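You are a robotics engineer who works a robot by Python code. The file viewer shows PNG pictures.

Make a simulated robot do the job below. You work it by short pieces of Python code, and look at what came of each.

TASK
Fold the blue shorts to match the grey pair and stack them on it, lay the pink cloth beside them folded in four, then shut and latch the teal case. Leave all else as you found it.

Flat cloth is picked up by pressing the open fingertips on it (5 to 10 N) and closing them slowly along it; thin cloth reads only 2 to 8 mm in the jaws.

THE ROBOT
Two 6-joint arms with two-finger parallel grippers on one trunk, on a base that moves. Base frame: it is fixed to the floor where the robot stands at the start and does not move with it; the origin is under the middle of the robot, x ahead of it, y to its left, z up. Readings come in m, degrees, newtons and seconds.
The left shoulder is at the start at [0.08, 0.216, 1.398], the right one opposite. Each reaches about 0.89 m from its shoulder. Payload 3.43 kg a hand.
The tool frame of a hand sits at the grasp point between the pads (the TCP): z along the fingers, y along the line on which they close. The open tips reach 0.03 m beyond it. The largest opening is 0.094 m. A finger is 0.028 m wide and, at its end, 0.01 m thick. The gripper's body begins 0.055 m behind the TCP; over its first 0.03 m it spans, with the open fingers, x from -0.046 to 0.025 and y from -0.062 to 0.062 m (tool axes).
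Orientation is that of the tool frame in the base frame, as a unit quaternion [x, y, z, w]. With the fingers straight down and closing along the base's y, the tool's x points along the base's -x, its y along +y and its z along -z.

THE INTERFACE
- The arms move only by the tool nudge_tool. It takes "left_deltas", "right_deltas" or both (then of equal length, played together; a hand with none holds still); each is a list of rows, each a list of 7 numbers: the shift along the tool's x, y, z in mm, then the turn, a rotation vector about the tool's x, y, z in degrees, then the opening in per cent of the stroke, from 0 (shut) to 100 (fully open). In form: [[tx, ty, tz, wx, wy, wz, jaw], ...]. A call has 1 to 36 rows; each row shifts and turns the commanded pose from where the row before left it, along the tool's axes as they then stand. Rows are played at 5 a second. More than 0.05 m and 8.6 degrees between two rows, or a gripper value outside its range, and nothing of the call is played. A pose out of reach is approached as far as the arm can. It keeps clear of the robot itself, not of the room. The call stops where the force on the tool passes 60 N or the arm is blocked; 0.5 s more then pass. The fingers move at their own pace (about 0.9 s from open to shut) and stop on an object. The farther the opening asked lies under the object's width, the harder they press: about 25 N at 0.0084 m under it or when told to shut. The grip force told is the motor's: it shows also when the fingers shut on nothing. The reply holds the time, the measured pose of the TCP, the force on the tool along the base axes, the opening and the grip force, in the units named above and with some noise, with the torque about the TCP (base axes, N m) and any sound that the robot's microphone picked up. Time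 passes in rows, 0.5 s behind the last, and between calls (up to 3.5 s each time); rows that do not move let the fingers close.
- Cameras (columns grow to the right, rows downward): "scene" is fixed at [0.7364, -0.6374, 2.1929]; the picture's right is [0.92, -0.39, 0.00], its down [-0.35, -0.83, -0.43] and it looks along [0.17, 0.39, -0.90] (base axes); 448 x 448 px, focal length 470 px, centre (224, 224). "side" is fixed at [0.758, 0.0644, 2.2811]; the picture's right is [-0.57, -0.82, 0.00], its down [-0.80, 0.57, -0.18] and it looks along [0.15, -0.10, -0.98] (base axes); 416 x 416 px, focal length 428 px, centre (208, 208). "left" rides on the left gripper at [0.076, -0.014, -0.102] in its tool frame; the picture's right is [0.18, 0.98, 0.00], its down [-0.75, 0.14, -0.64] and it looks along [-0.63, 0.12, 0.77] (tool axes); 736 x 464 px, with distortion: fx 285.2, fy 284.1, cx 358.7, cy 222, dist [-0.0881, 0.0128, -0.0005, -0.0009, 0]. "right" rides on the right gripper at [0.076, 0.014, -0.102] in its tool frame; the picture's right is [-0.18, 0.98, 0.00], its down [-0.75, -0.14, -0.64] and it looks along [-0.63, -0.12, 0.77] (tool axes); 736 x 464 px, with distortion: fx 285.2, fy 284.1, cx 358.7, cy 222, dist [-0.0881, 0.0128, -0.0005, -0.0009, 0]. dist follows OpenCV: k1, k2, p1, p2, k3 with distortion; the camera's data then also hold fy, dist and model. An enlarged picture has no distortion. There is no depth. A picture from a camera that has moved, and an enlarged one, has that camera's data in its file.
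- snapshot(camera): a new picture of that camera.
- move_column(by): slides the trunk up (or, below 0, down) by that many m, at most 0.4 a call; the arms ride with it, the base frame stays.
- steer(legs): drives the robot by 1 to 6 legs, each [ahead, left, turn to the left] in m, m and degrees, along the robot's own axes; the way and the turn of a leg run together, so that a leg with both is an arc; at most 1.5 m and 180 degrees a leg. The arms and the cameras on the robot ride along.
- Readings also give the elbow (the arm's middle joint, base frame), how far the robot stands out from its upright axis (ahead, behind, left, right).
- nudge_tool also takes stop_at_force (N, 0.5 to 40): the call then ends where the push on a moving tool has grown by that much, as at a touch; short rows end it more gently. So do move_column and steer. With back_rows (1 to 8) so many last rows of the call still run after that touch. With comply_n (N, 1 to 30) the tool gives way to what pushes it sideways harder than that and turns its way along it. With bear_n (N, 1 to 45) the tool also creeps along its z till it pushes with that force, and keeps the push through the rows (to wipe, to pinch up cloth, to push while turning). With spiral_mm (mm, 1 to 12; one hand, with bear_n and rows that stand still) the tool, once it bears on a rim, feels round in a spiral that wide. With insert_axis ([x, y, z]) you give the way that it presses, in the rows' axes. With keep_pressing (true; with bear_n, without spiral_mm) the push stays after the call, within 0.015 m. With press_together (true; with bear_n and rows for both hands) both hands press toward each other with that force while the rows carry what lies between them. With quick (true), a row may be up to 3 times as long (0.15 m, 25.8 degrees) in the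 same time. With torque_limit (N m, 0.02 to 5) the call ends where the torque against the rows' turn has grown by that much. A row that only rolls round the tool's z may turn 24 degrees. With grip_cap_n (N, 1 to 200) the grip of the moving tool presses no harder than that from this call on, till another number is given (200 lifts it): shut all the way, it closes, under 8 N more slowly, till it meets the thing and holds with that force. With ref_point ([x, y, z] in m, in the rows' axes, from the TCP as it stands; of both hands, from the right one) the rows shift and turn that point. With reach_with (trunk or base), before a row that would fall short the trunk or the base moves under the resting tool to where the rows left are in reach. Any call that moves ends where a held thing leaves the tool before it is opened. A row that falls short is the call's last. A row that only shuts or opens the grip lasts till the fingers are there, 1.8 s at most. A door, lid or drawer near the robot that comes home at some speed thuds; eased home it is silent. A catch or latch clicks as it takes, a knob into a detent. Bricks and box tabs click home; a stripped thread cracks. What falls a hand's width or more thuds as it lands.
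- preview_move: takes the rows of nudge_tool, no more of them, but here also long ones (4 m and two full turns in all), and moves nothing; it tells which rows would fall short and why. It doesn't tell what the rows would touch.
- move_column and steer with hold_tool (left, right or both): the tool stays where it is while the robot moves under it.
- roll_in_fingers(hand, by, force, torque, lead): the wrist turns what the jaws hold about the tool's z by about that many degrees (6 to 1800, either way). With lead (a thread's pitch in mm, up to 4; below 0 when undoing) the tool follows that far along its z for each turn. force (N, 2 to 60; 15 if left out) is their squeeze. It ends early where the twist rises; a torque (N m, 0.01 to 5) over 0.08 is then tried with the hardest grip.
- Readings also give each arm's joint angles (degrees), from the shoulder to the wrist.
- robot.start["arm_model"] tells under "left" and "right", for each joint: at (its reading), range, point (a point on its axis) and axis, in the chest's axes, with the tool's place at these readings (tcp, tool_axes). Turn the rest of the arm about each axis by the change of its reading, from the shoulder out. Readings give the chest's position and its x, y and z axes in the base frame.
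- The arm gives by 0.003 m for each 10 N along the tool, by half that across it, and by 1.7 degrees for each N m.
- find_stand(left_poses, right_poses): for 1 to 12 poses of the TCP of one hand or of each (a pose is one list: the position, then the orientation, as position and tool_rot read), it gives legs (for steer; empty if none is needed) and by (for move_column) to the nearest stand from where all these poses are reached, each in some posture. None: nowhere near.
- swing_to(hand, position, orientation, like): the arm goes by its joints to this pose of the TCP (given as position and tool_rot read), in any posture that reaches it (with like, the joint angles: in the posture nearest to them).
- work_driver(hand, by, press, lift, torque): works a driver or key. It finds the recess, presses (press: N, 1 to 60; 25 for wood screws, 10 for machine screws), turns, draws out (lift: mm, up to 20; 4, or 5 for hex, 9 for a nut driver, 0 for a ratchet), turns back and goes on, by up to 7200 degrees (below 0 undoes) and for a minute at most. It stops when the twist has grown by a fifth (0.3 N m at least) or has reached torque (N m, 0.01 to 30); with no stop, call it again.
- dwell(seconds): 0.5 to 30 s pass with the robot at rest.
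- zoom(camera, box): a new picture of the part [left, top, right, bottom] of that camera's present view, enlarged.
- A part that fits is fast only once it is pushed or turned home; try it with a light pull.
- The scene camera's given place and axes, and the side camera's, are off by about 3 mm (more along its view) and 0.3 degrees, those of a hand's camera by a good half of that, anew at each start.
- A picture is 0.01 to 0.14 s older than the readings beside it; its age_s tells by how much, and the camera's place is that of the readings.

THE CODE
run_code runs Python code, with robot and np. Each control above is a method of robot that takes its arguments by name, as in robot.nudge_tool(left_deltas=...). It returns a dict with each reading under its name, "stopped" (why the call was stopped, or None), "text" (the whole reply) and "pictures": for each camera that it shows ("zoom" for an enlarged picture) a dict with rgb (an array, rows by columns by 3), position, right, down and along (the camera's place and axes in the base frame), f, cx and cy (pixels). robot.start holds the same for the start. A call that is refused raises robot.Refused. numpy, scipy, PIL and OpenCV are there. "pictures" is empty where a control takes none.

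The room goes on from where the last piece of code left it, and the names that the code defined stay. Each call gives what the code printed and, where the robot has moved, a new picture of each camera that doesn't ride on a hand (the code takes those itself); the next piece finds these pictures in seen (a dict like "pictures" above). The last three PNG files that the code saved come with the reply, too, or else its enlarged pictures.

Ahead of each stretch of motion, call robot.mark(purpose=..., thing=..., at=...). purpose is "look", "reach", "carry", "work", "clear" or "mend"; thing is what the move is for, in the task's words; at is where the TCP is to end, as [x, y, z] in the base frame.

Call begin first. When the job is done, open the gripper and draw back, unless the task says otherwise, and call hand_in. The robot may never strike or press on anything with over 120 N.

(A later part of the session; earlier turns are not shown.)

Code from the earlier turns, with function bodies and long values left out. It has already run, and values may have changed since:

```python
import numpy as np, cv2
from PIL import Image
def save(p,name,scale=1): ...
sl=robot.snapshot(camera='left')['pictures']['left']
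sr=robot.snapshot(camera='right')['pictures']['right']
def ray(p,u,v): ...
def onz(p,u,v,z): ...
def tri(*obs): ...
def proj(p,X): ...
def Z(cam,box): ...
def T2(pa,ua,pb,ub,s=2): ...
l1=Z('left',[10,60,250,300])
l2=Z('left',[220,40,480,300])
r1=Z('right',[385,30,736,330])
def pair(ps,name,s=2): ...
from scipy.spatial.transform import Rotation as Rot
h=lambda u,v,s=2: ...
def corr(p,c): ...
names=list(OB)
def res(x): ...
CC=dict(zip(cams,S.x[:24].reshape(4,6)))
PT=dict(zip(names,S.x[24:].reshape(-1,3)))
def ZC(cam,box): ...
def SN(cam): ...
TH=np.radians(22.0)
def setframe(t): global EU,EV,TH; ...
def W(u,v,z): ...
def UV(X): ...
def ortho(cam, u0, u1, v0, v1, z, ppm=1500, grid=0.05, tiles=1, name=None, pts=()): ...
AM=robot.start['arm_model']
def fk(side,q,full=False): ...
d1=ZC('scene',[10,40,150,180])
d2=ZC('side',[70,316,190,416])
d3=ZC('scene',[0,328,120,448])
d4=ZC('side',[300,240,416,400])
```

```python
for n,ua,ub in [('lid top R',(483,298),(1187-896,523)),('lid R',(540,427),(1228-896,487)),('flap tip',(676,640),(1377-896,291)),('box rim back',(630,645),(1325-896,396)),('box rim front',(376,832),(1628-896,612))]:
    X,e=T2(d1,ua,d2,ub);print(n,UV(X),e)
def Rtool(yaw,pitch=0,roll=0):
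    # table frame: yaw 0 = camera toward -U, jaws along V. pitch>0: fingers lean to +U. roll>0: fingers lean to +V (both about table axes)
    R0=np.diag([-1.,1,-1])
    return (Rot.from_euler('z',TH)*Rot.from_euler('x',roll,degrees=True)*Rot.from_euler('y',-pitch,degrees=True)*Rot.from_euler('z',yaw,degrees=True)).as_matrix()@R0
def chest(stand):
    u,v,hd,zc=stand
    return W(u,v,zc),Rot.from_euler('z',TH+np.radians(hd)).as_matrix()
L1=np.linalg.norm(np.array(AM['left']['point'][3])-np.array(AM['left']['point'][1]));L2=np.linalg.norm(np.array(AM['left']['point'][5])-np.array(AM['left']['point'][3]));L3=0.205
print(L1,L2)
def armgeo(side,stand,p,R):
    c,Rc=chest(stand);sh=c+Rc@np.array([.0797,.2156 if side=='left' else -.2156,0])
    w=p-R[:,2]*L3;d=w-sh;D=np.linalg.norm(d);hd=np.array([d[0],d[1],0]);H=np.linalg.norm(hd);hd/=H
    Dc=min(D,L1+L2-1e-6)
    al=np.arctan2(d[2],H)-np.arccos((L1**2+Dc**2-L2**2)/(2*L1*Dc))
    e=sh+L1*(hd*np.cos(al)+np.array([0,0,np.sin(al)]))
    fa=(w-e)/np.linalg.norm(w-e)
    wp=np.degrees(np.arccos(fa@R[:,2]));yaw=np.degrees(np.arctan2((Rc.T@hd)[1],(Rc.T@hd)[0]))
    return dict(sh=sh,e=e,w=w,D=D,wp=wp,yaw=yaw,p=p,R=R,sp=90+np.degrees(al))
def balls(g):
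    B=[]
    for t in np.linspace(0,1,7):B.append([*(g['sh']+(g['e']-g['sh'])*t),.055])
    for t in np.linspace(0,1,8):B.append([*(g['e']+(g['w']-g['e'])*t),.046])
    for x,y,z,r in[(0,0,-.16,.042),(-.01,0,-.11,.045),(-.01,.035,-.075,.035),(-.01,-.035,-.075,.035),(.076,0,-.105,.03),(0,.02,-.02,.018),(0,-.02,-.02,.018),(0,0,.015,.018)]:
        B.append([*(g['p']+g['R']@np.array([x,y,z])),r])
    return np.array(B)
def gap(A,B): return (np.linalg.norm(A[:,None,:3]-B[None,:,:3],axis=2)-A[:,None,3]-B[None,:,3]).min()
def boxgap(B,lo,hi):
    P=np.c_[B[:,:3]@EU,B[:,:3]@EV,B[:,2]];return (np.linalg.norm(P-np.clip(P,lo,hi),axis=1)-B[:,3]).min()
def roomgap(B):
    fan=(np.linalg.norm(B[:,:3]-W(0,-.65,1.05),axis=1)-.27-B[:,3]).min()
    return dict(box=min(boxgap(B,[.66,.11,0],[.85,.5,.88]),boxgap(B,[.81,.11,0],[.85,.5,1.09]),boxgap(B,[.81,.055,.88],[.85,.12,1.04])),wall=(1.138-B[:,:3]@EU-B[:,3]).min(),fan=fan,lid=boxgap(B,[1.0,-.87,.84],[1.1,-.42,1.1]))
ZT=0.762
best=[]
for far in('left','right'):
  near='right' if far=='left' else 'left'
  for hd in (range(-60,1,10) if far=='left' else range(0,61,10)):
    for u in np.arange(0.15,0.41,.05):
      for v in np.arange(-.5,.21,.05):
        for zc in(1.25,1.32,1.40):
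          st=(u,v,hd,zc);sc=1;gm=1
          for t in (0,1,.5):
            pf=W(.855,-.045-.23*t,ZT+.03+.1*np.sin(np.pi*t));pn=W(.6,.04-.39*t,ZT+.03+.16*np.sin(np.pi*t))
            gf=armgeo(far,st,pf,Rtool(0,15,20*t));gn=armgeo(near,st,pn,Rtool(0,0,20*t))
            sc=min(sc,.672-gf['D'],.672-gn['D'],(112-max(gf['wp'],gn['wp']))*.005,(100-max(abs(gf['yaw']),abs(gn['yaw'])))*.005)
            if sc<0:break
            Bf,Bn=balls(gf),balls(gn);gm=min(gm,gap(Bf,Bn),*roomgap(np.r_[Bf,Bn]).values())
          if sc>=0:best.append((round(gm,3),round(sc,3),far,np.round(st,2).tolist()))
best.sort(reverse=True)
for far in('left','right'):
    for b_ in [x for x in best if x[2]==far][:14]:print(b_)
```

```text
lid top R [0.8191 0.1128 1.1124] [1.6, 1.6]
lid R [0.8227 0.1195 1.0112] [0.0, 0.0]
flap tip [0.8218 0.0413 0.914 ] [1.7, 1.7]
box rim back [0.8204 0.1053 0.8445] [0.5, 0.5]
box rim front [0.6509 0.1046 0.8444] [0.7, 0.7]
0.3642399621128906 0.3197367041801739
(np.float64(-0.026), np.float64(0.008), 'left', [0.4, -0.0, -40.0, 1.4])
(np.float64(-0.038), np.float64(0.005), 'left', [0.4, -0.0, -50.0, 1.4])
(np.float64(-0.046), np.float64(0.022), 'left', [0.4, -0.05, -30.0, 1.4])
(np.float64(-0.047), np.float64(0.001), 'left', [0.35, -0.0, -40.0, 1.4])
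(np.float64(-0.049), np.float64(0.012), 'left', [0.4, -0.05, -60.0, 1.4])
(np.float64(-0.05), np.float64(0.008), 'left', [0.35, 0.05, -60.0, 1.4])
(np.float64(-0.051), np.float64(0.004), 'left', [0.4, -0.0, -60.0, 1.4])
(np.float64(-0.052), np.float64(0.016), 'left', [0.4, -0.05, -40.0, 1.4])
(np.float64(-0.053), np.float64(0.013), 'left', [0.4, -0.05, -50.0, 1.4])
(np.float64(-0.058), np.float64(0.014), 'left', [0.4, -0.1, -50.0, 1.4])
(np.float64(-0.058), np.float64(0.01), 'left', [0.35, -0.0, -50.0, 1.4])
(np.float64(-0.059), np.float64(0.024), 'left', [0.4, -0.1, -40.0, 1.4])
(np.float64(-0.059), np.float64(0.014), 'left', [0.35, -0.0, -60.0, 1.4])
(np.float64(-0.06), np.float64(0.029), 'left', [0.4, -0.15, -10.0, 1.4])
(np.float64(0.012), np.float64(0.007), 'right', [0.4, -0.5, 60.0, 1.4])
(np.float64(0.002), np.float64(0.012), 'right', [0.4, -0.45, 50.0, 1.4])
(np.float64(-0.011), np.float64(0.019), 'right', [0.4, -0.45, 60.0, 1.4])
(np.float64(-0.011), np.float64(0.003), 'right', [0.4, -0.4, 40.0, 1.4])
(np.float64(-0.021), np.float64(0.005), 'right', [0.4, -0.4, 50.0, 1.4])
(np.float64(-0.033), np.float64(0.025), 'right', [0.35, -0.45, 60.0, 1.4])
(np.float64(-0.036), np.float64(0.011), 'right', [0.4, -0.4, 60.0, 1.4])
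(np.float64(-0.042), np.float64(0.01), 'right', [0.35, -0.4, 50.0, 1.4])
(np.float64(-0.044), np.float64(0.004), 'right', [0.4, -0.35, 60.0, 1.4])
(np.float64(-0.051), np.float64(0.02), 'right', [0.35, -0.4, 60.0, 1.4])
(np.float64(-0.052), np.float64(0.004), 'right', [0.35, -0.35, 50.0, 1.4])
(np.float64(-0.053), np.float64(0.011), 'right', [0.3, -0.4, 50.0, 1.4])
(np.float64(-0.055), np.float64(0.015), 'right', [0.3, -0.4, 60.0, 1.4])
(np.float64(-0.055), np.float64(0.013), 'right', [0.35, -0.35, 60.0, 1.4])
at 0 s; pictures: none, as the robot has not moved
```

```python
Xa,e=T2(d3,(300,405),d4,(1278-896,675));print('anchor',Xa,e)
def plane(p,u1,u2):
    o,a1=ray(p,*h(*u1));o,a2=ray(p,*h(*u2));return np.cross(a1,a2)
n2=plane(d4,(1295-896,690),(1428-896,828))
for e2 in((0,345),(0,392)):
    dd=np.cross(plane(d3,(265,398),e2),n2);dd/=dd[2];print('dir',dd,'at z .76',Xa+dd*(.76-Xa[2]))
from scipy.optimize import minimize
def basegap(st):
    u,v,hd,zc=st;c,s=np.cos(np.radians(hd)),np.sin(np.radians(hd))
    Bs=[(.12,.19,.12),(.12,-.19,.12),(-.21,0,.13),(-.05,.1,.15),(-.05,-.1,.15),(.1,0,.13)]
    g=1
    for x,y,r in Bs:
        q=np.array([u+c*x-s*y,v+s*x+c*y])
        g=min(g,np.linalg.norm(q-[0,-.65])-.16-r,np.linalg.norm(q-[.56,.06])-.03-r,np.linalg.norm(q-[.585,-.835])-.03-r,np.linalg.norm(q-[.64,.14])-.03-r)
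    return g
def Rt2(yaw,lean,side=0):
    # yaw about vertical, then lean about the closing axis (fingers toward tool -x if >0), then side lean
    return Rtool(yaw)@Rot.from_euler('y',-lean,degrees=True).as_matrix()@Rot.from_euler('x',side,degrees=True).as_matrix()
def evalfold(x,far,verbose=False):
    near='right' if far=='left' else 'left'
    st=(x[0],x[1],x[2]*100,x[3]);a=x[4:]*100
    out=[]
    for t in np.linspace(0,1,7):
        k=(1-np.cos(np.pi*t))/2
        pf=W(.855,-.045-.23*k,ZT+.03+.1*np.sin(np.pi*t));pn=W(.6,.04-.39*k,ZT+.03+.16*np.sin(np.pi*t))
        gf=armgeo(far,st,pf,Rtool(0,a[0]+(a[1]-a[0])*t,a[2]*t));gn=armgeo(near,st,pn,Rtool(0,a[3]+(a[4]-a[3])*t,a[5]*t))
        Bf,Bn=balls(gf),balls(gn);rg=roomgap(np.r_[Bf,Bn])
        row=[gap(Bf,Bn),min(rg.values()),(.70-gf['D']),(.70-gn['D']),(118-max(gf['wp'],gn['wp']))*.004,(108-max(abs(gf['yaw']),abs(gn['yaw'])))*.004,min(gf['D'],gn['D'])-.22,(np.r_[Bf[:15],Bn[:15]][:,2]-.055-ZT).min()]
        out+=row
        if verbose:print(np.round(row,3))
    out+=[basegap(st)]
    if verbose:print('base',basegap(st))
    return np.array(out)
rng=np.random.default_rng(0)
for far in('left','right'):
    bnds=[(.1,.36),(-.5,.3),(-.7,.7),(1.2,1.5),(-.3,.3),(-.4,.5),(-.2,.35),(-.35,.35),(-.4,.5),(-.2,.45)]
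    rs=[]
    for k in range(8):
        x0=np.array([rng.uniform(*b_) for b_ in bnds]);x0[:4]=[.3,rng.uniform(-.1,.1) if far=='left' else rng.uniform(-.4,-.2),-.35 if far=='left' else .3,1.35]
        r=minimize(lambda y:-y[-1],np.r_[x0,-.1],method='SLSQP',bounds=bnds+[(-1,1)],constraints={'type':'ineq','fun':lambda y:evalfold(y[:-1],far)-y[-1]},options={'maxiter':40})
        rs.append((evalfold(r.x[:-1],far).min(),r.x[:-1]))
    rs.sort(key=lambda z:-z[0])
    for m_,x in rs[:4]:print(far,round(m_,3),np.round(x,2))
    evalfold(rs[0][1],far,True)
```

```text
anchor [ 0.1497 -0.1598  0.2745] [0.1, 0.1]
dir [-0.1434  0.0452  1.    ] at z .76 [ 0.0801 -0.1378  0.76  ]
dir [-0.304  0.021  1.   ] at z .76 [ 0.0021 -0.1496  0.76  ]
left 0.032 [ 0.29  0.29 -0.62  1.29  0.23  0.21 -0.2   0.27  0.25 -0.04]
left 0.031 [ 0.29  0.2  -0.43  1.28  0.17  0.28 -0.2   0.35  0.27  0.41]
left 0.031 [ 0.29  0.21 -0.42  1.28  0.17  0.23 -0.2   0.35  0.2   0.08]
left 0.031 [ 0.29  0.2  -0.4   1.28  0.17  0.28 -0.2   0.33  0.39  0.29]
[0.05  0.032 0.16  0.207 0.141 0.229 0.273 0.112]
[0.032 0.04  0.183 0.248 0.119 0.243 0.232 0.118]
[0.055 0.044 0.176 0.253 0.087 0.28  0.227 0.133]
[0.09  0.06  0.144 0.215 0.08  0.323 0.265 0.157]
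[0.103 0.082 0.101 0.15  0.11  0.357 0.33  0.183]
[0.113 0.099 0.059 0.082 0.165 0.377 0.398 0.208]
[0.114 0.099 0.032 0.032 0.24  0.383 0.448 0.155]
base 0.03173211399326162
right 0.032 [ 0.36 -0.27  0.24  1.44  0.3  -0.05  0.33  0.19 -0.03 -0.2 ]
right 0.032 [ 0.36 -0.27  0.25  1.43  0.3  -0.16  0.11  0.17  0.44 -0.19]
right 0.032 [ 0.36 -0.28  0.26  1.46  0.3   0.06  0.31  0.18  0.37 -0.18]
right 0.032 [ 0.36 -0.28  0.31  1.43  0.3   0.08  0.33  0.15 -0.06 -0.2 ]
[0.096 0.032 0.048 0.204 0.254 0.291 0.276 0.153]
[0.101 0.052 0.102 0.275 0.18  0.309 0.205 0.211]
[0.104 0.102 0.156 0.325 0.128 0.338 0.155 0.252]
[0.086 0.168 0.194 0.327 0.104 0.26  0.153 0.259]
[0.05  0.166 0.197 0.277 0.117 0.198 0.203 0.25 ]
[0.049 0.117 0.165 0.201 0.162 0.169 0.279 0.207]
[0.065 0.087 0.109 0.124 0.181 0.168 0.356 0.147]
base 0.046832691687226397
at 0 s; pictures: none, as the robot has not moved
```

```python
ortho('side',0.5,0.95,-0.42,0.14,0.766,ppm=2200,grid=0.02,tiles=2,name='o2.png')
def evalfold(x,far='right',verbose=False):
    near='right' if far=='left' else 'left'
    st=(x[0],x[1],x[2]*100,x[3]);a=x[4:]*100
    out=[]
    for t in np.linspace(0,1,7):
        k=(1-np.cos(np.pi*t))/2
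        pf=W(.858,-.05-.225*k,ZT+.03+.1*np.sin(np.pi*t));pn=W(.59,.035-.395*k,ZT+.03+.16*np.sin(np.pi*t))
        gf=armgeo(far,st,pf,Rtool(0,a[0]+(a[1]-a[0])*t,a[2]*t));gn=armgeo(near,st,pn,Rtool(0,a[3]+(a[4]-a[3])*t,a[5]*t))
        Bf,Bn=balls(gf),balls(gn);rg=roomgap(np.r_[Bf,Bn])
        row=[gap(Bf,Bn),min(rg.values())+.02,(.705-gf['D']),(.705-gn['D']),(119-max(gf['wp'],gn['wp']))*.004,(108-max(abs(gf['yaw']),abs(gn['yaw'])))*.004,min(gf['D'],gn['D'])-.22]
        out+=row
        if verbose:print(np.round(row,3))
    out+=[basegap(st)]
    if verbose:print('base',basegap(st))
    return np.array(out)
for umax in(.32,.34,.36):
    bnds=[(.1,umax),(-.5,.3),(-.7,.7),(1.2,1.5),(-.15,.15),(-.2,.4),(.1,.3),(-.15,.15),(-.3,.45),(-.2,.3)]
    rs=[]
    for k in range(6):
        x0=np.array([rng.uniform(*b_) for b_ in bnds]);x0[:4]=[.3,rng.uniform(-.3,-.2),.3,1.35]
        r=minimize(lambda y:-y[-1],np.r_[x0,-.1],method='SLSQP',bounds=bnds+[(-1,1)],constraints={'type':'ineq','fun':lambda y:evalfold(y[:-1])-y[-1]},options={'maxiter':40})
        rs.append((evalfold(r.x[:-1]).min(),r.x[:-1]))
    rs.sort(key=lambda z:-z[0])
    for m_,x in rs[:3]:print(umax,round(m_,3),np.round(x,2))
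    evalfold(rs[0][1],'right',True)
```

```text
0.32 0.049 [ 0.32 -0.23  0.35  1.49  0.15 -0.17  0.22  0.15  0.4  -0.2 ]
0.32 0.045 [ 0.32 -0.27  0.18  1.38  0.15 -0.2   0.3   0.15  0.45 -0.2 ]
0.32 0.045 [ 0.32 -0.26  0.22  1.42  0.15 -0.03  0.3   0.15  0.45 -0.2 ]
[0.119 0.056 0.049 0.136 0.274 0.325 0.349]
[0.132 0.075 0.093 0.209 0.227 0.313 0.276]
[0.134 0.122 0.133 0.259 0.185 0.257 0.226]
[0.085 0.183 0.153 0.26  0.156 0.178 0.225]
[0.049 0.167 0.144 0.209 0.143 0.114 0.276]
[0.073 0.115 0.105 0.13  0.147 0.079 0.355]
[0.189 0.085 0.049 0.049 0.178 0.065 0.436]
base 0.04914996111463185
0.34 0.054 [ 0.34 -0.23  0.34  1.49  0.15 -0.05  0.3   0.15  0.41 -0.2 ]
0.34 0.054 [ 0.34 -0.23  0.34  1.49  0.15 -0.05  0.3   0.15  0.41 -0.2 ]
0.34 0.054 [ 0.34 -0.23  0.35  1.49  0.15 -0.16  0.28  0.15  0.38 -0.2 ]
[0.119 0.056 0.054 0.147 0.274 0.335 0.338]
[0.131 0.077 0.103 0.221 0.231 0.323 0.264]
[0.139 0.125 0.15  0.273 0.201 0.262 0.212]
[0.09  0.189 0.176 0.274 0.183 0.174 0.211]
[0.054 0.171 0.171 0.222 0.175 0.105 0.263]
[0.054 0.128 0.134 0.139 0.177 0.068 0.346]
[0.15  0.104 0.079 0.056 0.196 0.054 0.406]
base 0.05381883877595764
0.36 0.056 [ 0.36 -0.25  0.28  1.46  0.15 -0.04  0.3   0.15  0.42 -0.2 ]
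0.36 0.056 [ 0.36 -0.25  0.3   1.47  0.15 -0.09  0.3   0.    0.4  -0.2 ]
0.36 0.056 [ 0.36 -0.25  0.29  1.46  0.15 -0.05  0.29  0.15  0.41 -0.2 ]
[0.119 0.056 0.056 0.187 0.256 0.337 0.298]
[0.13  0.077 0.106 0.262 0.215 0.352 0.223]
[0.139 0.125 0.155 0.317 0.186 0.295 0.168]
[0.101 0.189 0.187 0.32  0.171 0.187 0.165]
[0.056 0.173 0.188 0.265 0.168 0.11  0.22 ]
[0.056 0.131 0.157 0.18  0.173 0.071 0.305]
[0.126 0.109 0.106 0.095 0.191 0.056 0.379]
base 0.05619365629721193
at 0 s; pictures: o2.png
```

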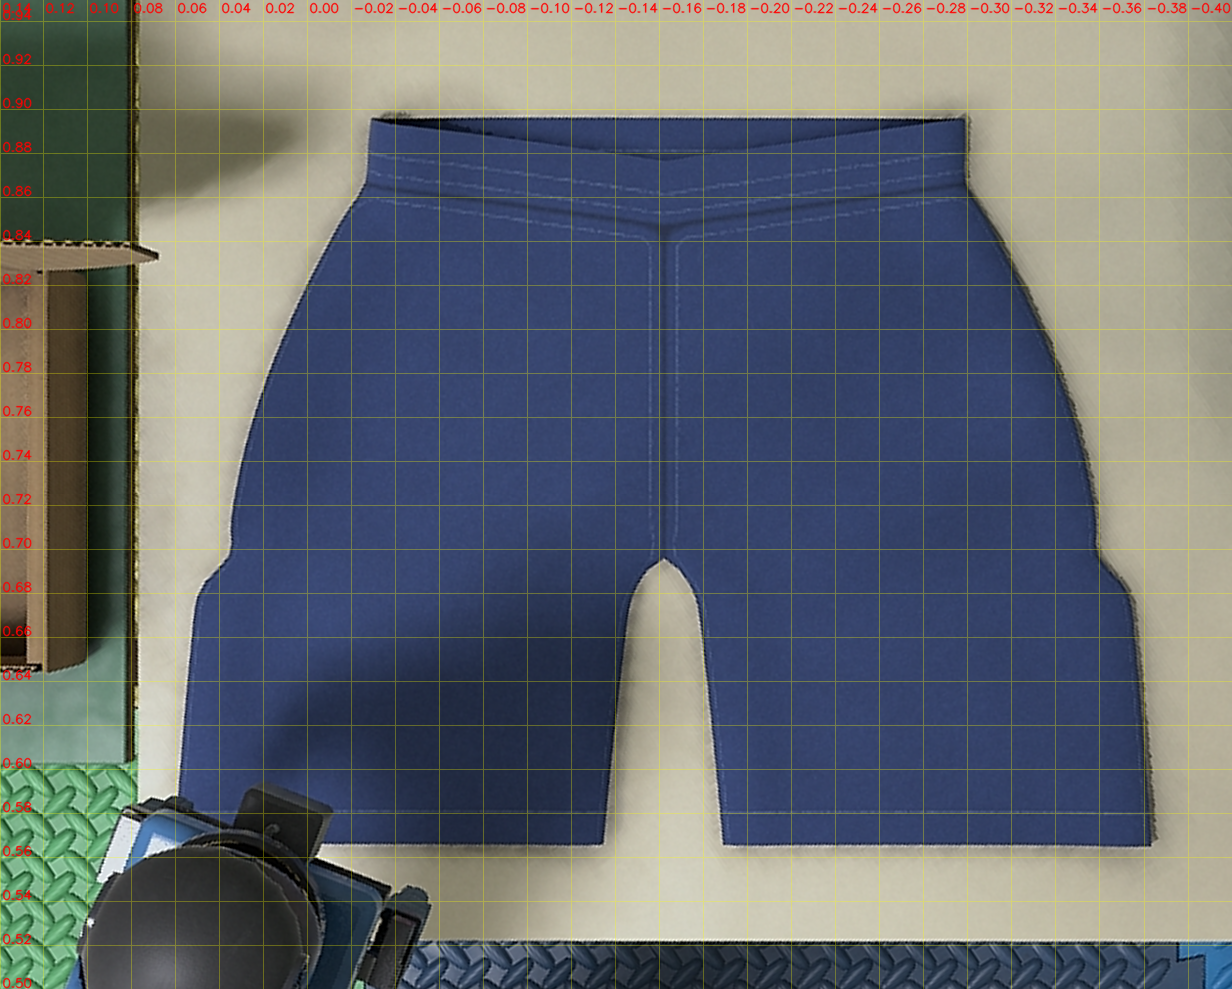

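```python
for x in ([.34,-.25,.28,1.43,.08,0,.25,.05,.35,-.15],[.34,-.245,.30,1.45,.10,0,.25,.05,.35,-.15],[.345,-.25,.30,1.44,.08,0,.25,.05,.3,-.15]):
    print(x);evalfold(np.array(x),'right',True)
from scipy.spatial.transform import Slerp
from scipy.interpolate import CubicSpline, PchipInterpolator
ST=dict(robot.start)
def upd(r):
    global ST
    ST={**ST,**{k:v for k,v in r.items() if k!='pictures'}};return r
def pose(s): return np.array(ST[s+'_position'],float),Rot.from_quat(ST[s+'_tool_rot']).as_matrix()
def standnow():
    x,y,hd=ST['robot x, y, heading'];q=UV([x,y,0]);return (q[0],q[1],hd-np.degrees(TH),ST['chest position'][2])
def show(r=None):
    if r is not None and r.get('stopped'):print('STOPPED',r['stopped'])
    for s in('left','right'):
        p,R=pose(s);print(s,'uvz',UV(p),'zaxis',np.round(UV(R[:,2]),2),'w',ST[s+'_width'],'grip',ST[s+'_finger_force'],'F',np.round(UV(ST[s+'_contact_force']),1),'q',ST[s+'_joint angles'])
    print('t',ST['t'],'stand',np.round(standnow(),3),'out',ST.get('stands out'))
    if r is not None:
        ks=set(robot.start)
        for ln in r['text'].split('\n'):
            if ln.split(':')[0] not in ks: print('  >',ln)
def torows(p0,R0,seq):
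    rows=[];p,R=p0,R0
    for p1,R1,j in seq:
        rows.append([*(R.T@(p1-p)*1000),*np.degrees(Rot.from_matrix(R.T@R1).as_rotvec()),float(np.clip(j,0,100))]);p,R=p1,R1
    return [[round(float(x),3) for x in r] for r in rows]
JAW={'left':100.,'right':100.}
def ease(t): return (1-np.cos(np.pi*t))/2*.75+.25*t
def spline(start,keys,N,ts=None,e=ease):
    # start (p,R,jaw), keys [(p,R,jaw)...]; smooth path through the keys
    K=[start]+list(keys);P=np.array([k[0] for k in K]);Rs=Rot.from_matrix(np.array([k[1] for k in K]))
    if ts is None:
        d=np.maximum(np.linalg.norm(np.diff(P,axis=0),axis=1),np.degrees((Rs[:-1].inv()*Rs[1:]).magnitude())*.004)+1e-3;ts=np.r_[0,np.cumsum(d)]/d.sum()
    ts=np.array(ts,float);tt=np.clip(e(np.arange(1,N+1)/N),0,1)
    Pu=np.array([UV(x) for x in P]);Q=PchipInterpolator(ts,Pu)(tt);Rr=Slerp(ts,Rs)(np.clip(tt,0,ts[-1])).as_matrix();J=np.interp(tt,ts,[k[2] for k in K])
    return [(W(*Q[i]),Rr[i],J[i]) for i in range(N)]
def cur(s): return (*pose(s),JAW[s])
def check(L=None,R=None,st=None,verbose=True):
    st=st or standnow();n=len(L or R);worst={}
    for i in range(n):
        gl=armgeo('left',st,*(L[i][:2] if L else pose('left')));gr=armgeo('right',st,*(R[i][:2] if R else pose('right')))
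        Bl,Br=balls(gl),balls(gr)
        vals=dict(arms=gap(Bl,Br),**roomgap(np.r_[Bl,Br]),reachL=.68-gl['D'],reachR=.68-gr['D'],wpL=115-gl['wp'],wpR=115-gr['wp'],yawL=107-abs(gl['yaw']),yawR=107-abs(gr['yaw']))
        for k,v in vals.items():
            if k not in worst or v<worst[k][0]:worst[k]=(round(float(v),3),i)
    if verbose:print(worst)
    return worst
def mk(L=None,R=None):
    kw={}
    if L:kw['left_deltas']=torows(*pose('left'),L)
    if R:kw['right_deltas']=torows(*pose('right'),R)
    return kw
def prev(L=None,R=None):
    kw=mk(L,R)
    for k,v in kw.items():
        v=np.array(v);print(k,len(v),'max step',np.linalg.norm(v[:,:3],axis=1).max().round(1),np.linalg.norm(v[:,3:6],axis=1).max().round(1))
    print(robot.preview_move(**kw)['text'])
def go(L=None,R=None,quiet=False,**k):
    r=upd(robot.nudge_tool(**mk(L,R),**k))
    if L:JAW['left']=L[-1][2]
    if R:JAW['right']=R[-1][2]
    if not quiet or r.get('stopped'):show(r)
    return r
def leg(st0,st1):
    d=np.array(st1[:2])-np.array(st0[:2]);a=np.radians(st0[2]);d=np.array([[np.cos(a),np.sin(a)],[-np.sin(a),np.cos(a)]])@d
    th=np.radians(st1[2]-st0[2])
    if abs(th)<1e-4:return [float(d[0]),float(d[1]),0.]
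    V=np.array([[np.sin(th),-(1-np.cos(th))],[1-np.cos(th),np.sin(th)]])/th;q=np.linalg.solve(V,d)
    return [float(q[0]),float(q[1]),float(np.degrees(th))]
def along(st0,lg,t):
    th=np.radians(lg[2])*t+1e-9;V=np.array([[np.sin(th),-(1-np.cos(th))],[1-np.cos(th),np.sin(th)]])/th;d=V@np.array(lg[:2])*t;a=np.radians(st0[2])
    d=np.array([[np.cos(a),-np.sin(a)],[np.sin(a),np.cos(a)]])@d
    return (st0[0]+d[0],st0[1]+d[1],st0[2]+np.degrees(th),st0[3])
def ride(p,R,stA,stB):
    cA,RA=chest(stA);cB,RB=chest(stB);M=RB@RA.T
    return cB+M@(p-cA),M@R
S1=(.34,-.25,29,1.44)
st0=standnow();lg=leg(st0,S1);print(st0,lg)
hovL=(W(.585,.03,.88),Rtool(0,5));hovR=(W(.86,-.055,.90),Rtool(0,8))
for t in np.linspace(0,1,9):
    s=along((*st0[:3],S1[3]),lg,t);pl=ride(*hovL,S1,s);pr=ride(*hovR,S1,s)
    B=np.r_[balls(armgeo('left',s,*pl)),balls(armgeo('right',s,*pr))]
    print(np.round(s,2),round(basegap(s),3),{k:round(v,3) for k,v in roomgap(B).items()},UV(pl[0]),UV(pr[0]))
```

```text
[0.34, -0.25, 0.28, 1.43, 0.08, 0, 0.25, 0.05, 0.35, -0.15]
[0.118 0.056 0.061 0.195 0.188 0.352 0.29 ]
[0.125 0.076 0.108 0.271 0.153 0.357 0.214]
[0.129 0.123 0.157 0.326 0.141 0.296 0.159]
[0.08  0.185 0.192 0.331 0.141 0.205 0.154]
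[0.03  0.182 0.2   0.28  0.144 0.133 0.205]
[0.016 0.145 0.177 0.201 0.16  0.093 0.284]
[0.061 0.128 0.134 0.122 0.187 0.076 0.351]
base 0.048738632564571255
[0.34, -0.245, 0.3, 1.45, 0.1, 0, 0.25, 0.05, 0.35, -0.15]
[0.114 0.056 0.058 0.174 0.202 0.357 0.311]
[0.123 0.076 0.106 0.25  0.167 0.344 0.235]
[0.129 0.123 0.154 0.305 0.154 0.285 0.18 ]
[0.08  0.185 0.188 0.31  0.157 0.198 0.175]
[0.035 0.184 0.193 0.26  0.159 0.127 0.225]
[0.014 0.146 0.167 0.181 0.173 0.088 0.304]
[0.074 0.128 0.122 0.102 0.197 0.071 0.363]
base 0.04912618940385924
[0.345, -0.25, 0.3, 1.44, 0.08, 0, 0.25, 0.05, 0.3, -0.15]
[0.118 0.056 0.062 0.184 0.195 0.358 0.301]
[0.124 0.076 0.11  0.259 0.156 0.349 0.226]
[0.13  0.123 0.159 0.314 0.139 0.29  0.171]
[0.08  0.185 0.194 0.319 0.145 0.204 0.166]
[0.032 0.182 0.201 0.271 0.15  0.134 0.214]
[0.009 0.145 0.177 0.194 0.166 0.095 0.291]
[0.054 0.128 0.132 0.118 0.192 0.08  0.353]
base 0.047102238188409
(np.float64(0.0010173668074343499), np.float64(-0.00210118175775701), np.float64(-20.9), 1.398) [0.3309897042127365, -0.2799863055094273, 49.9]
[  0.    -0.   -20.9    1.44] 0.15 {'box': np.float64(0.252), 'wall': np.float64(0.591), 'fan': np.float64(0.116), 'lid': np.float64(0.482)} [ 0.373  -0.0092  0.88  ] [ 0.4851 -0.2743  0.9   ]
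[  0.03  -0.05 -14.66   1.44] 0.12 {'box': np.float64(0.23), 'wall': np.float64(0.539), 'fan': np.float64(0.11), 'lid': np.float64(0.436)} [ 0.4003 -0.0146  0.88  ] [ 0.5405 -0.266   0.9   ]
[ 0.06 -0.09 -8.42  1.44] 0.106 {'box': np.float64(0.208), 'wall': np.float64(0.487), 'fan': np.float64(0.115), 'lid': np.float64(0.397)} [ 0.428  -0.0171  0.88  ] [ 0.5947 -0.2517  0.9   ]
[ 0.1  -0.13 -2.19  1.44] 0.11 {'box': np.float64(0.186), 'wall': np.float64(0.438), 'fan': np.float64(0.132), 'lid': np.float64(0.36)} [ 0.4558 -0.0166  0.88  ] [ 0.647  -0.2317  0.9   ]
[ 0.14 -0.16  4.05  1.44] 0.086 {'box': np.float64(0.164), 'wall': np.float64(0.392), 'fan': np.float64(0.161), 'lid': np.float64(0.331)} [ 0.4833 -0.013   0.88  ] [ 0.6968 -0.2061  0.9   ]
[ 0.19 -0.19 10.29  1.44] 0.073 {'box': np.float64(0.141), 'wall': np.float64(0.349), 'fan': np.float64(0.199), 'lid': np.float64(0.307)} [ 0.5104 -0.0065  0.88  ] [ 0.7436 -0.1752  0.9   ]
[ 0.24 -0.22 16.53  1.44] 0.079 {'box': np.float64(0.119), 'wall': np.float64(0.309), 'fan': np.float64(0.245), 'lid': np.float64(0.296)} [0.5365 0.0029 0.88  ] [ 0.7867 -0.1395  0.9   ]
[ 0.29 -0.24 22.76  1.44] 0.055 {'box': np.float64(0.084), 'wall': np.float64(0.273), 'fan': np.float64(0.297), 'lid': np.float64(0.302)} [0.5615 0.0151 0.88  ] [ 0.8256 -0.0992  0.9   ]
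[ 0.34 -0.25 29.    1.44] 0.047 {'box': np.float64(0.041), 'wall': np.float64(0.238), 'fan': np.float64(0.343), 'lid': np.float64(0.324)} [0.585 0.03  0.88 ] [ 0.86  -0.055  0.9  ]
at 0 s; pictures: none, as the robot has not moved
```

```python
def foldposes(t,pn_=(5,38,-18),pf_=(8,0,25),hn=.15):
    k=(1-np.cos(np.pi*t))/2;s=min(1,max(0,(t-.25)/.5));s=s*s*(3-2*s)
    pf=W(.865,-.06-.2*k,ZT+.033+.085*np.sin(np.pi*t));pn=W(.59,.02-.36*k,ZT+.033+hn*np.sin(np.pi*t))
    return (pn,Rtool(0,pn_[0]+(pn_[1]-pn_[0])*s,pn_[2]*s),0),(pf,Rtool(0,pf_[0]+(pf_[1]-pf_[0])*t,pf_[2]*t),0)
for st in[(.34,-.25,29,1.398),(.34,-.25,29,1.44),(.34,-.25,29,1.48),(.34,-.265,24,1.398),(.34,-.275,20,1.398)]:
  for pn_ in[(5,38,-18),(5,30,-15),(5,20,-20),(5,5,-25)]:
    F=[foldposes(t,pn_) for t in np.linspace(0,1,21)]
    w=check([f[0] for f in F],[f[1] for f in F],st,False);print(st,pn_,round(basegap(st),3),w['arms'],w['reachL'],w['reachR'],w['wpL'],w['wpR'],w['yawL'])
```

```text
(0.34, -0.25, 29, 1.398) (5, 38, -18) 0.047 (0.017, 16) (0.134, 20) (0.064, 0) (15.727, 6) (27.729, 11) (18.685, 20)
(0.34, -0.25, 29, 1.398) (5, 30, -15) 0.047 (0.013, 16) (0.139, 20) (0.064, 0) (15.377, 7) (27.729, 11) (21.906, 20)
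(0.34, -0.25, 29, 1.398) (5, 20, -20) 0.047 (0.018, 16) (0.144, 20) (0.064, 0) (14.299, 7) (27.729, 11) (28.507, 20)
(0.34, -0.25, 29, 1.398) (5, 5, -25) 0.047 (0.02, 16) (0.133, 20) (0.064, 0) (11.752, 8) (27.729, 11) (37.142, 20)
(0.34, -0.25, 29, 1.44) (5, 38, -18) 0.047 (0.046, 15) (0.099, 20) (0.036, 0) (23.614, 6) (35.075, 11) (18.685, 20)
(0.34, -0.25, 29, 1.44) (5, 30, -15) 0.047 (0.04, 17) (0.105, 20) (0.036, 0) (23.345, 6) (35.075, 11) (21.906, 20)
(0.34, -0.25, 29, 1.44) (5, 20, -20) 0.047 (0.042, 18) (0.11, 20) (0.036, 0) (22.281, 7) (35.075, 11) (28.507, 20)
(0.34, -0.25, 29, 1.44) (5, 5, -25) 0.047 (0.042, 15) (0.1, 20) (0.036, 0) (19.746, 8) (35.075, 11) (37.142, 20)
(0.34, -0.25, 29, 1.48) (5, 38, -18) 0.047 (0.076, 14) (0.064, 20) (0.008, 0) (30.871, 6) (42.232, 11) (18.685, 20)
(0.34, -0.25, 29, 1.48) (5, 30, -15) 0.047 (0.06, 16) (0.071, 20) (0.008, 0) (30.602, 6) (42.232, 11) (21.906, 20)
(0.34, -0.25, 29, 1.48) (5, 20, -20) 0.047 (0.059, 17) (0.077, 20) (0.008, 0) (29.599, 7) (42.232, 11) (28.507, 20)
(0.34, -0.25, 29, 1.48) (5, 5, -25) 0.047 (0.063, 14) (0.068, 20) (0.008, 0) (27.081, 8) (42.232, 11) (37.142, 20)
(0.34, -0.265, 24, 1.398) (5, 38, -18) 0.044 (0.034, 16) (0.145, 20) (0.04, 0) (16.339, 6) (29.202, 11) (21.589, 20)
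(0.34, -0.265, 24, 1.398) (5, 30, -15) 0.044 (0.03, 16) (0.151, 20) (0.04, 0) (16.014, 7) (29.202, 11) (25.143, 20)
(0.34, -0.265, 24, 1.398) (5, 20, -20) 0.044 (0.033, 16) (0.158, 20) (0.04, 0) (14.861, 7) (29.202, 11) (32.237, 20)
(0.34, -0.265, 24, 1.398) (5, 5, -25) 0.044 (0.035, 16) (0.148, 20) (0.04, 0) (12.093, 8) (29.202, 11) (41.561, 20)
(0.34, -0.275, 20, 1.398) (5, 38, -18) 0.045 (0.046, 16) (0.154, 20) (0.022, 0) (16.998, 6) (30.499, 11) (23.596, 20)
(0.34, -0.275, 20, 1.398) (5, 30, -15) 0.045 (0.041, 16) (0.161, 20) (0.022, 0) (16.718, 7) (30.499, 11) (27.454, 20)
(0.34, -0.275, 20, 1.398) (5, 20, -20) 0.045 (0.044, 16) (0.168, 20) (0.022, 0) (15.501, 7) (30.499, 11) (34.975, 20)
(0.34, -0.275, 20, 1.398) (5, 5, -25) 0.045 (0.044, 16) (0.159, 20) (0.022, 0) (12.564, 8) (30.499, 11) (44.921, 20)
at 0 s; pictures: none, as the robot has not moved
```

```python
S1=(.34,-.265,22,1.398);st0=standnow();lg=leg(st0,S1);print(lg)
hovL=(W(.575,.02,.885),Rtool(0,5));hovR=(W(.85,-.08,.90),Rtool(0,8))
for t in np.linspace(0,1,6):
    s=along(st0,lg,t);pl=ride(*hovL,S1,s);pr=ride(*hovR,S1,s)
    B=np.r_[balls(armgeo('left',s,*pl)),balls(armgeo('right',s,*pr))]
    print(np.round(s,2),round(basegap(s),3),{k:round(float(v),3) for k,v in roomgap(B).items()})
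Lq=spline(cur('left'),[(*ride(*hovL,S1,st0),42)],8);Rq=spline(cur('right'),[(*ride(*hovR,S1,st0),42)],8)
check(Lq,Rq);prev(Lq,Rq)
```

```text
[0.34443289096228535, -0.2724606681867162, 42.9]
[  0.   -0.  -20.9   1.4] 0.15 {'box': 0.246, 'wall': 0.579, 'fan': 0.131, 'lid': 0.495}
[  0.05  -0.07 -12.32   1.4 ] 0.107 {'box': 0.216, 'wall': 0.507, 'fan': 0.114, 'lid': 0.433}
[ 0.11 -0.14 -3.74  1.4 ] 0.104 {'box': 0.185, 'wall': 0.437, 'fan': 0.125, 'lid': 0.376}
[ 0.18 -0.19  4.84  1.4 ] 0.071 {'box': 0.153, 'wall': 0.37, 'fan': 0.166, 'lid': 0.328}
[ 0.26 -0.23 13.42  1.4 ] 0.075 {'box': 0.113, 'wall': 0.309, 'fan': 0.23, 'lid': 0.302}
[ 0.34 -0.26 22.    1.4 ] 0.049 {'box': 0.065, 'wall': 0.248, 'fan': 0.311, 'lid': 0.305}
{'arms': (0.129, 6), 'box': (0.126, 0), 'wall': (0.526, 0), 'fan': (0.079, 0), 'lid': (0.495, 7), 'reachL': (0.16, 0), 'reachR': (0.114, 7), 'wpL': (13.894, 1), 'wpR': (9.255, 0), 'yawL': (98.854, 7), 'yawR': (81.629, 7)}
left_deltas 8 max step 36.6 3.9
right_deltas 8 max step 29.6 4.1
every row is in reach
at 0 s; pictures: scene, side
```

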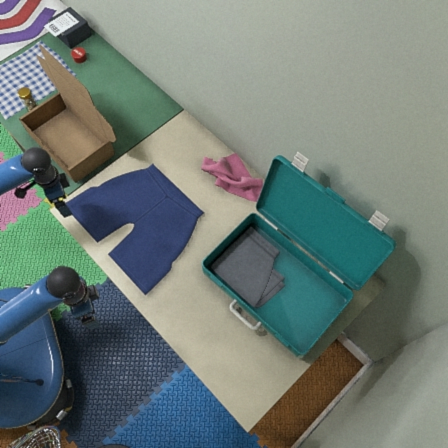

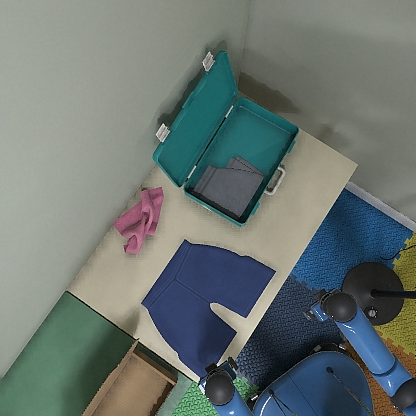

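```python
robot.mark(purpose='reach',thing='blue shorts',at=[float(x) for x in W(.865,-.045,ZT+.033)])
go(Lq,Rq)
r=upd(robot.steer(legs=[lg]));show(r)
sl=SN('left');sr=SN('right');save(sl,'sl.png',1.5);save(sr,'sr.png',1.5)
```

```text
left uvz [0.367  0.0473 0.8853] zaxis [ 0.07 -0.06 -1.  ] w 0.0392 grip 0.0 F [ 1.8 -0.9 -1. ] q [-8.4, -19.3, 0.0, 124.2, 1.2, -99.9, -13.3]
right uvz [ 0.5006 -0.2136  0.9002] zaxis [ 0.1  -0.09 -0.99] w 0.0396 grip 0.0 F [ 1.9 -1.5  1.7] q [-25.1, 21.0, 0.0, 81.1, -5.9, -96.5, 46.2]
t 2.1 stand [  0.001  -0.002 -20.9     1.398] out [0.58, 0.33, 0.3, 0.31]
  > left joints allow a turn about the tool's z of: [150.0, -180.0]
  > right joints allow a turn about the tool's z of: [120.0, -210.0]
left uvz [0.5712 0.0265 0.8855] zaxis [ 0.09 -0.   -1.  ] w 0.0392 grip 0.0 F [ 0.8 -0.2 -0.5] q [-8.4, -19.2, 0.0, 124.1, 1.2, -100.0, -13.2]
right uvz [ 0.8466 -0.0731  0.9005] zaxis [ 0.14  0.   -0.99] w 0.0396 grip 0.1 F [2.  1.4 2. ] q [-25.2, 20.9, 0.0, 81.2, -6.0, -96.4, 46.2]
t 5.7 stand [ 0.336 -0.264 22.2    1.398] out [0.58, 0.39, 0.35, 0.36]
at 6 s; pictures: scene, side, sl.png, sr.png
```

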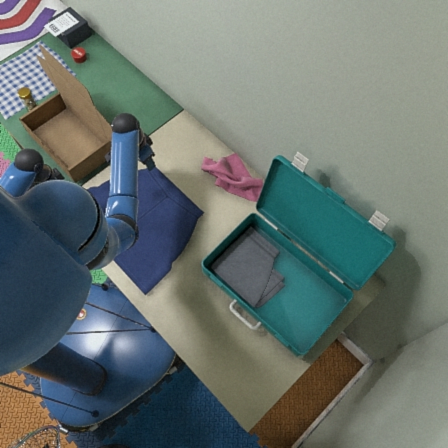

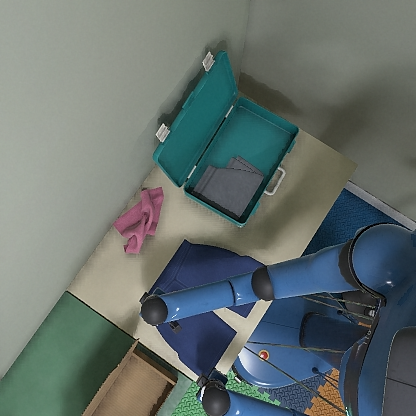

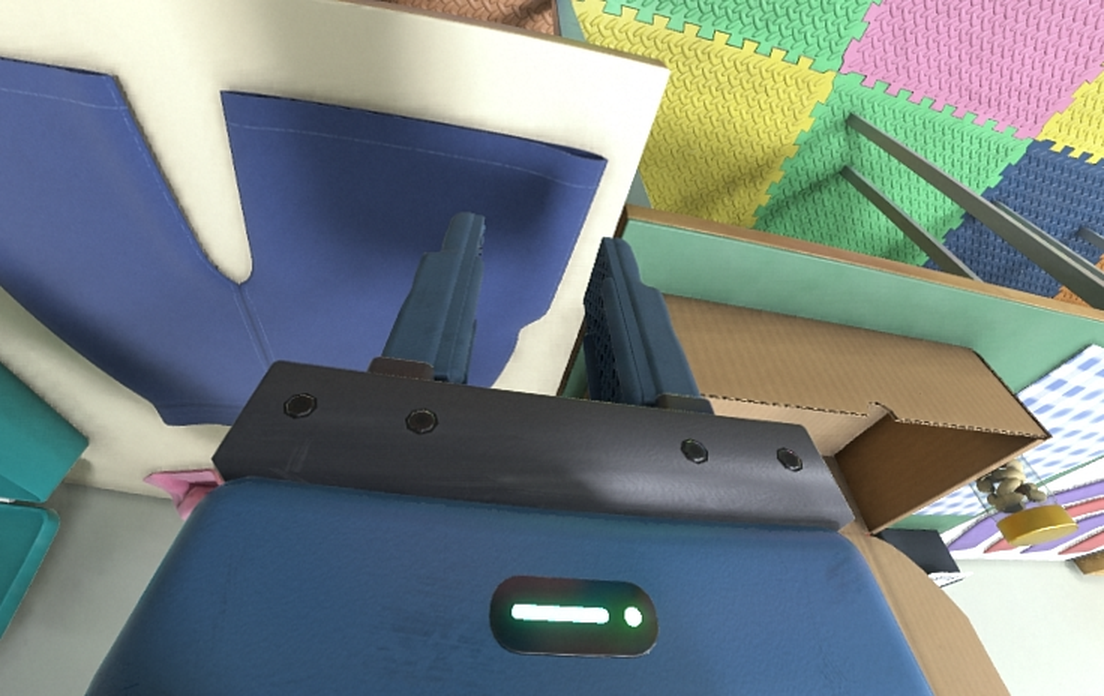

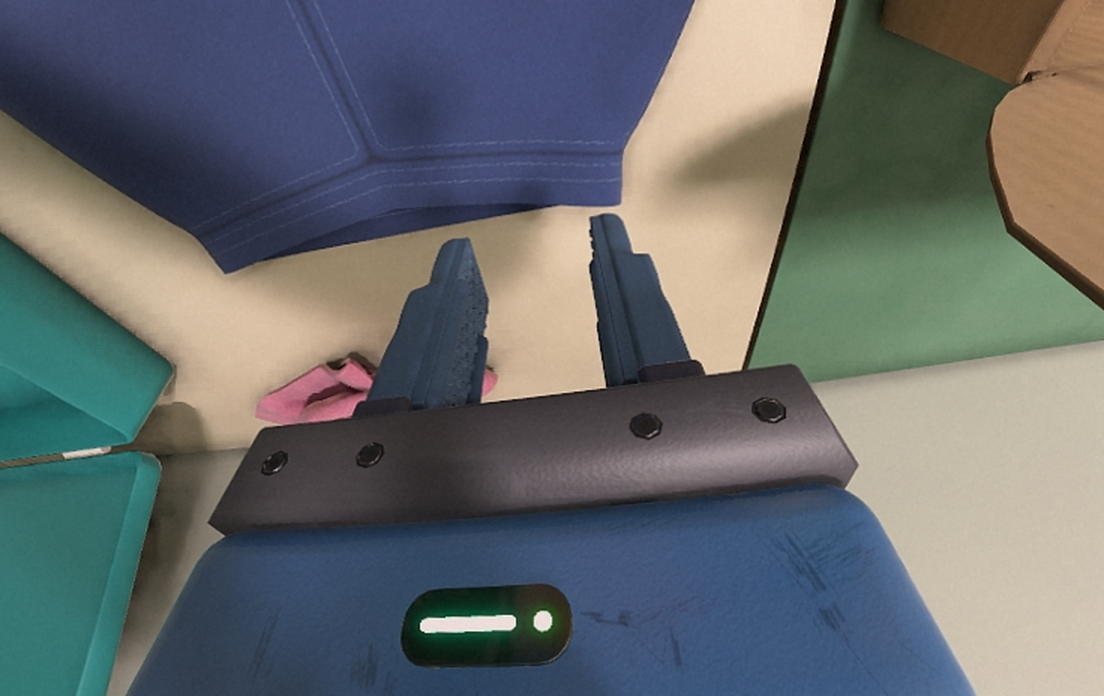

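```python
g=lambda u,v:h(u,v,1.5)
for z in(.762,.766):
    print(z,'hemLo',UV(onz(sl,*g(607,159),z)),'hemLi',UV(onz(sl,*g(221,92),z)),'crotch',UV(onz(sl,*g(241,284),z)),'tbl corner',UV(onz(sl,*g(671,68),z)))
    print(z,'wL',UV(onz(sr,*g(621,205),z)),'wR',UV(onz(sr,*g(226,274),z)),'y',UV(onz(sr,*g(368,163),z)))
print(T2(l2,(1043,198),sl,(607*2/1.5,159*2/1.5)))
print(UV(tri((l2,*h(1043,198)),(sl,*g(607,159)))[0]),UV(tri((l2,*h(310,334)),(sl,*g(221,92)))[0]),UV(tri((r1,*h(925,725)),(sr,*g(368,163)))[0]),UV(tri((r1,*h(1217,713)),(sr,*g(621,205)))[0]))
ortho(sl,0.5,0.7,-0.2,0.12,0.765,ppm=3000,grid=0.02,name='o1.png');ortho(sr,0.76,0.96,-0.32,0.06,0.766,ppm=3000,grid=0.02,name='o2.png')
```

```text
0.762 hemLo [0.5691 0.0601 0.762 ] hemLi [ 0.5696 -0.1348  0.762 ] crotch [ 0.6976 -0.1588  0.762 ] tbl corner [0.5213 0.0763 0.762 ]
0.762 wL [ 0.9038 -0.0283  0.762 ] wR [ 0.9012 -0.3027  0.762 ] y [ 0.8482 -0.1663  0.762 ]
0.766 hemLo [0.5676 0.0593 0.766 ] hemLi [ 0.5681 -0.1322  0.766 ] crotch [ 0.6938 -0.1557  0.766 ] tbl corner [0.5206 0.0751 0.766 ]
0.766 wL [ 0.9012 -0.0289  0.766 ] wR [ 0.8987 -0.2985  0.766 ] y [ 0.8466 -0.1645  0.766 ]
(array([0.5086, 0.2576, 0.7675]), [0.4, 0.4])
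[0.5668 0.0592 0.7681] [ 0.5674 -0.1318  0.7669] [ 0.8461 -0.1638  0.7668] [ 0.8937 -0.0322  0.7797]
at 6 s; pictures: o1.png, o2.png
```

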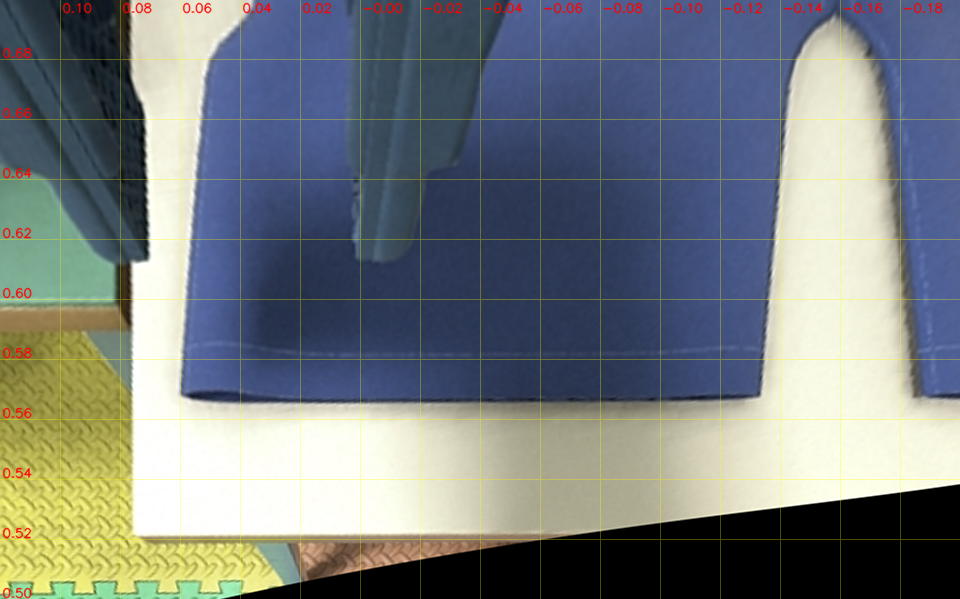

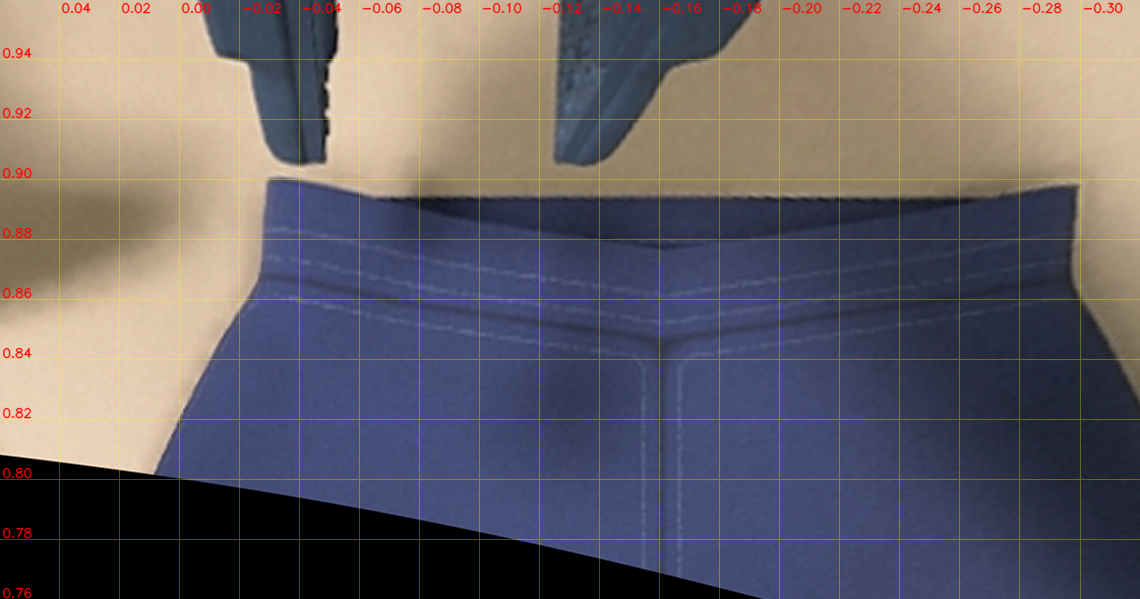

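```python
def tip(u,v,z,R,j): return (W(u,v,z)-R[:,2]*.03,R,j)
def tipnow(s): p,R=pose(s);return UV(p+R[:,2]*.03)
RL=Rtool(0,2);RR=Rtool(0,6)
Lq=spline(cur('left'),[tip(.586,.031,.773,RL,42)],6);Rq=spline(cur('right'),[tip(.869,-.056,.80,RR,42),tip(.872,-.056,.775,RR,42)],6)
check(Lq,Rq)
go(Lq,Rq)
z0=[[0,0,0,0,0,0,42]]*3
r=upd(robot.nudge_tool(left_deltas=z0,right_deltas=z0,bear_n=7,keep_pressing=True));show(r)
print(tipnow('left'),tipnow('right'))
def hands(s=1.5):
    global sl,sr
    sl=SN('left');sr=SN('right');save(sl,'sl.png',s);save(sr,'sr.png',s)
hands()
```

```text
{'arms': (0.132, 0), 'box': (0.043, 3), 'wall': (0.226, 5), 'fan': (0.31, 0), 'lid': (0.314, 0), 'reachL': (0.212, 5), 'reachR': (0.031, 5), 'wpL': (22.606, 0), 'wpR': (27.193, 0), 'yawL': (99.433, 5), 'yawR': (81.495, 0)}
left uvz [0.5865 0.0308 0.8023] zaxis [ 0.04  0.   -1.  ] w 0.0392 grip 0.1 F [ 1.8 -1.1 -0.9] q [-8.9, -15.6, 0.0, 106.5, 0.3, -88.8, -13.3]
right uvz [ 0.8698 -0.0563  0.804 ] zaxis [ 0.1  -0.   -0.99] w 0.0396 grip 0.1 F [0.3 0.3 2.5] q [-24.0, 29.1, 0.0, 50.9, -4.4, -75.9, 47.0]
t 7.3 stand [ 0.336 -0.264 22.2    1.398] out [0.61, 0.39, 0.35, 0.36]
  > left joints allow a turn about the tool's z of: [150.0, -180.0]
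  > right joints allow a turn about the tool's z of: [120.0, -220.0]
left uvz [0.5861 0.0303 0.7952] zaxis [ 0.04  0.   -1.  ] w 0.0392 grip 0.0 F [ 2.2 -0.7 -0.4] q [-8.9, -15.5, 0.0, 105.2, 0.3, -87.5, -13.2]
right uvz [ 0.87   -0.0561  0.8005] zaxis [ 0.1   0.   -0.99] w 0.0396 grip 0.0 F [0.7 0.6 2.4] q [-24.0, 29.4, 0.0, 49.7, -4.4, -75.0, 47.1]
t 8.3 stand [ 0.336 -0.264 22.2    1.398] out [0.61, 0.39, 0.35, 0.36]
  > left_mean force: [1.65, -0.37, -0.08]
  > left_still pressing with: 7
  > right_mean force: [0.23, 0.32, 2.29]
  > right_still pressing with: 7
  > left joints allow a turn about the tool's z of: [150.0, -180.0]
  > right joints allow a turn about the tool's z of: [120.0, -220.0]
[0.5873 0.0304 0.7652] [ 0.8732 -0.056   0.7707]
at 8 s; pictures: scene, side, sl.png, sr.png
```

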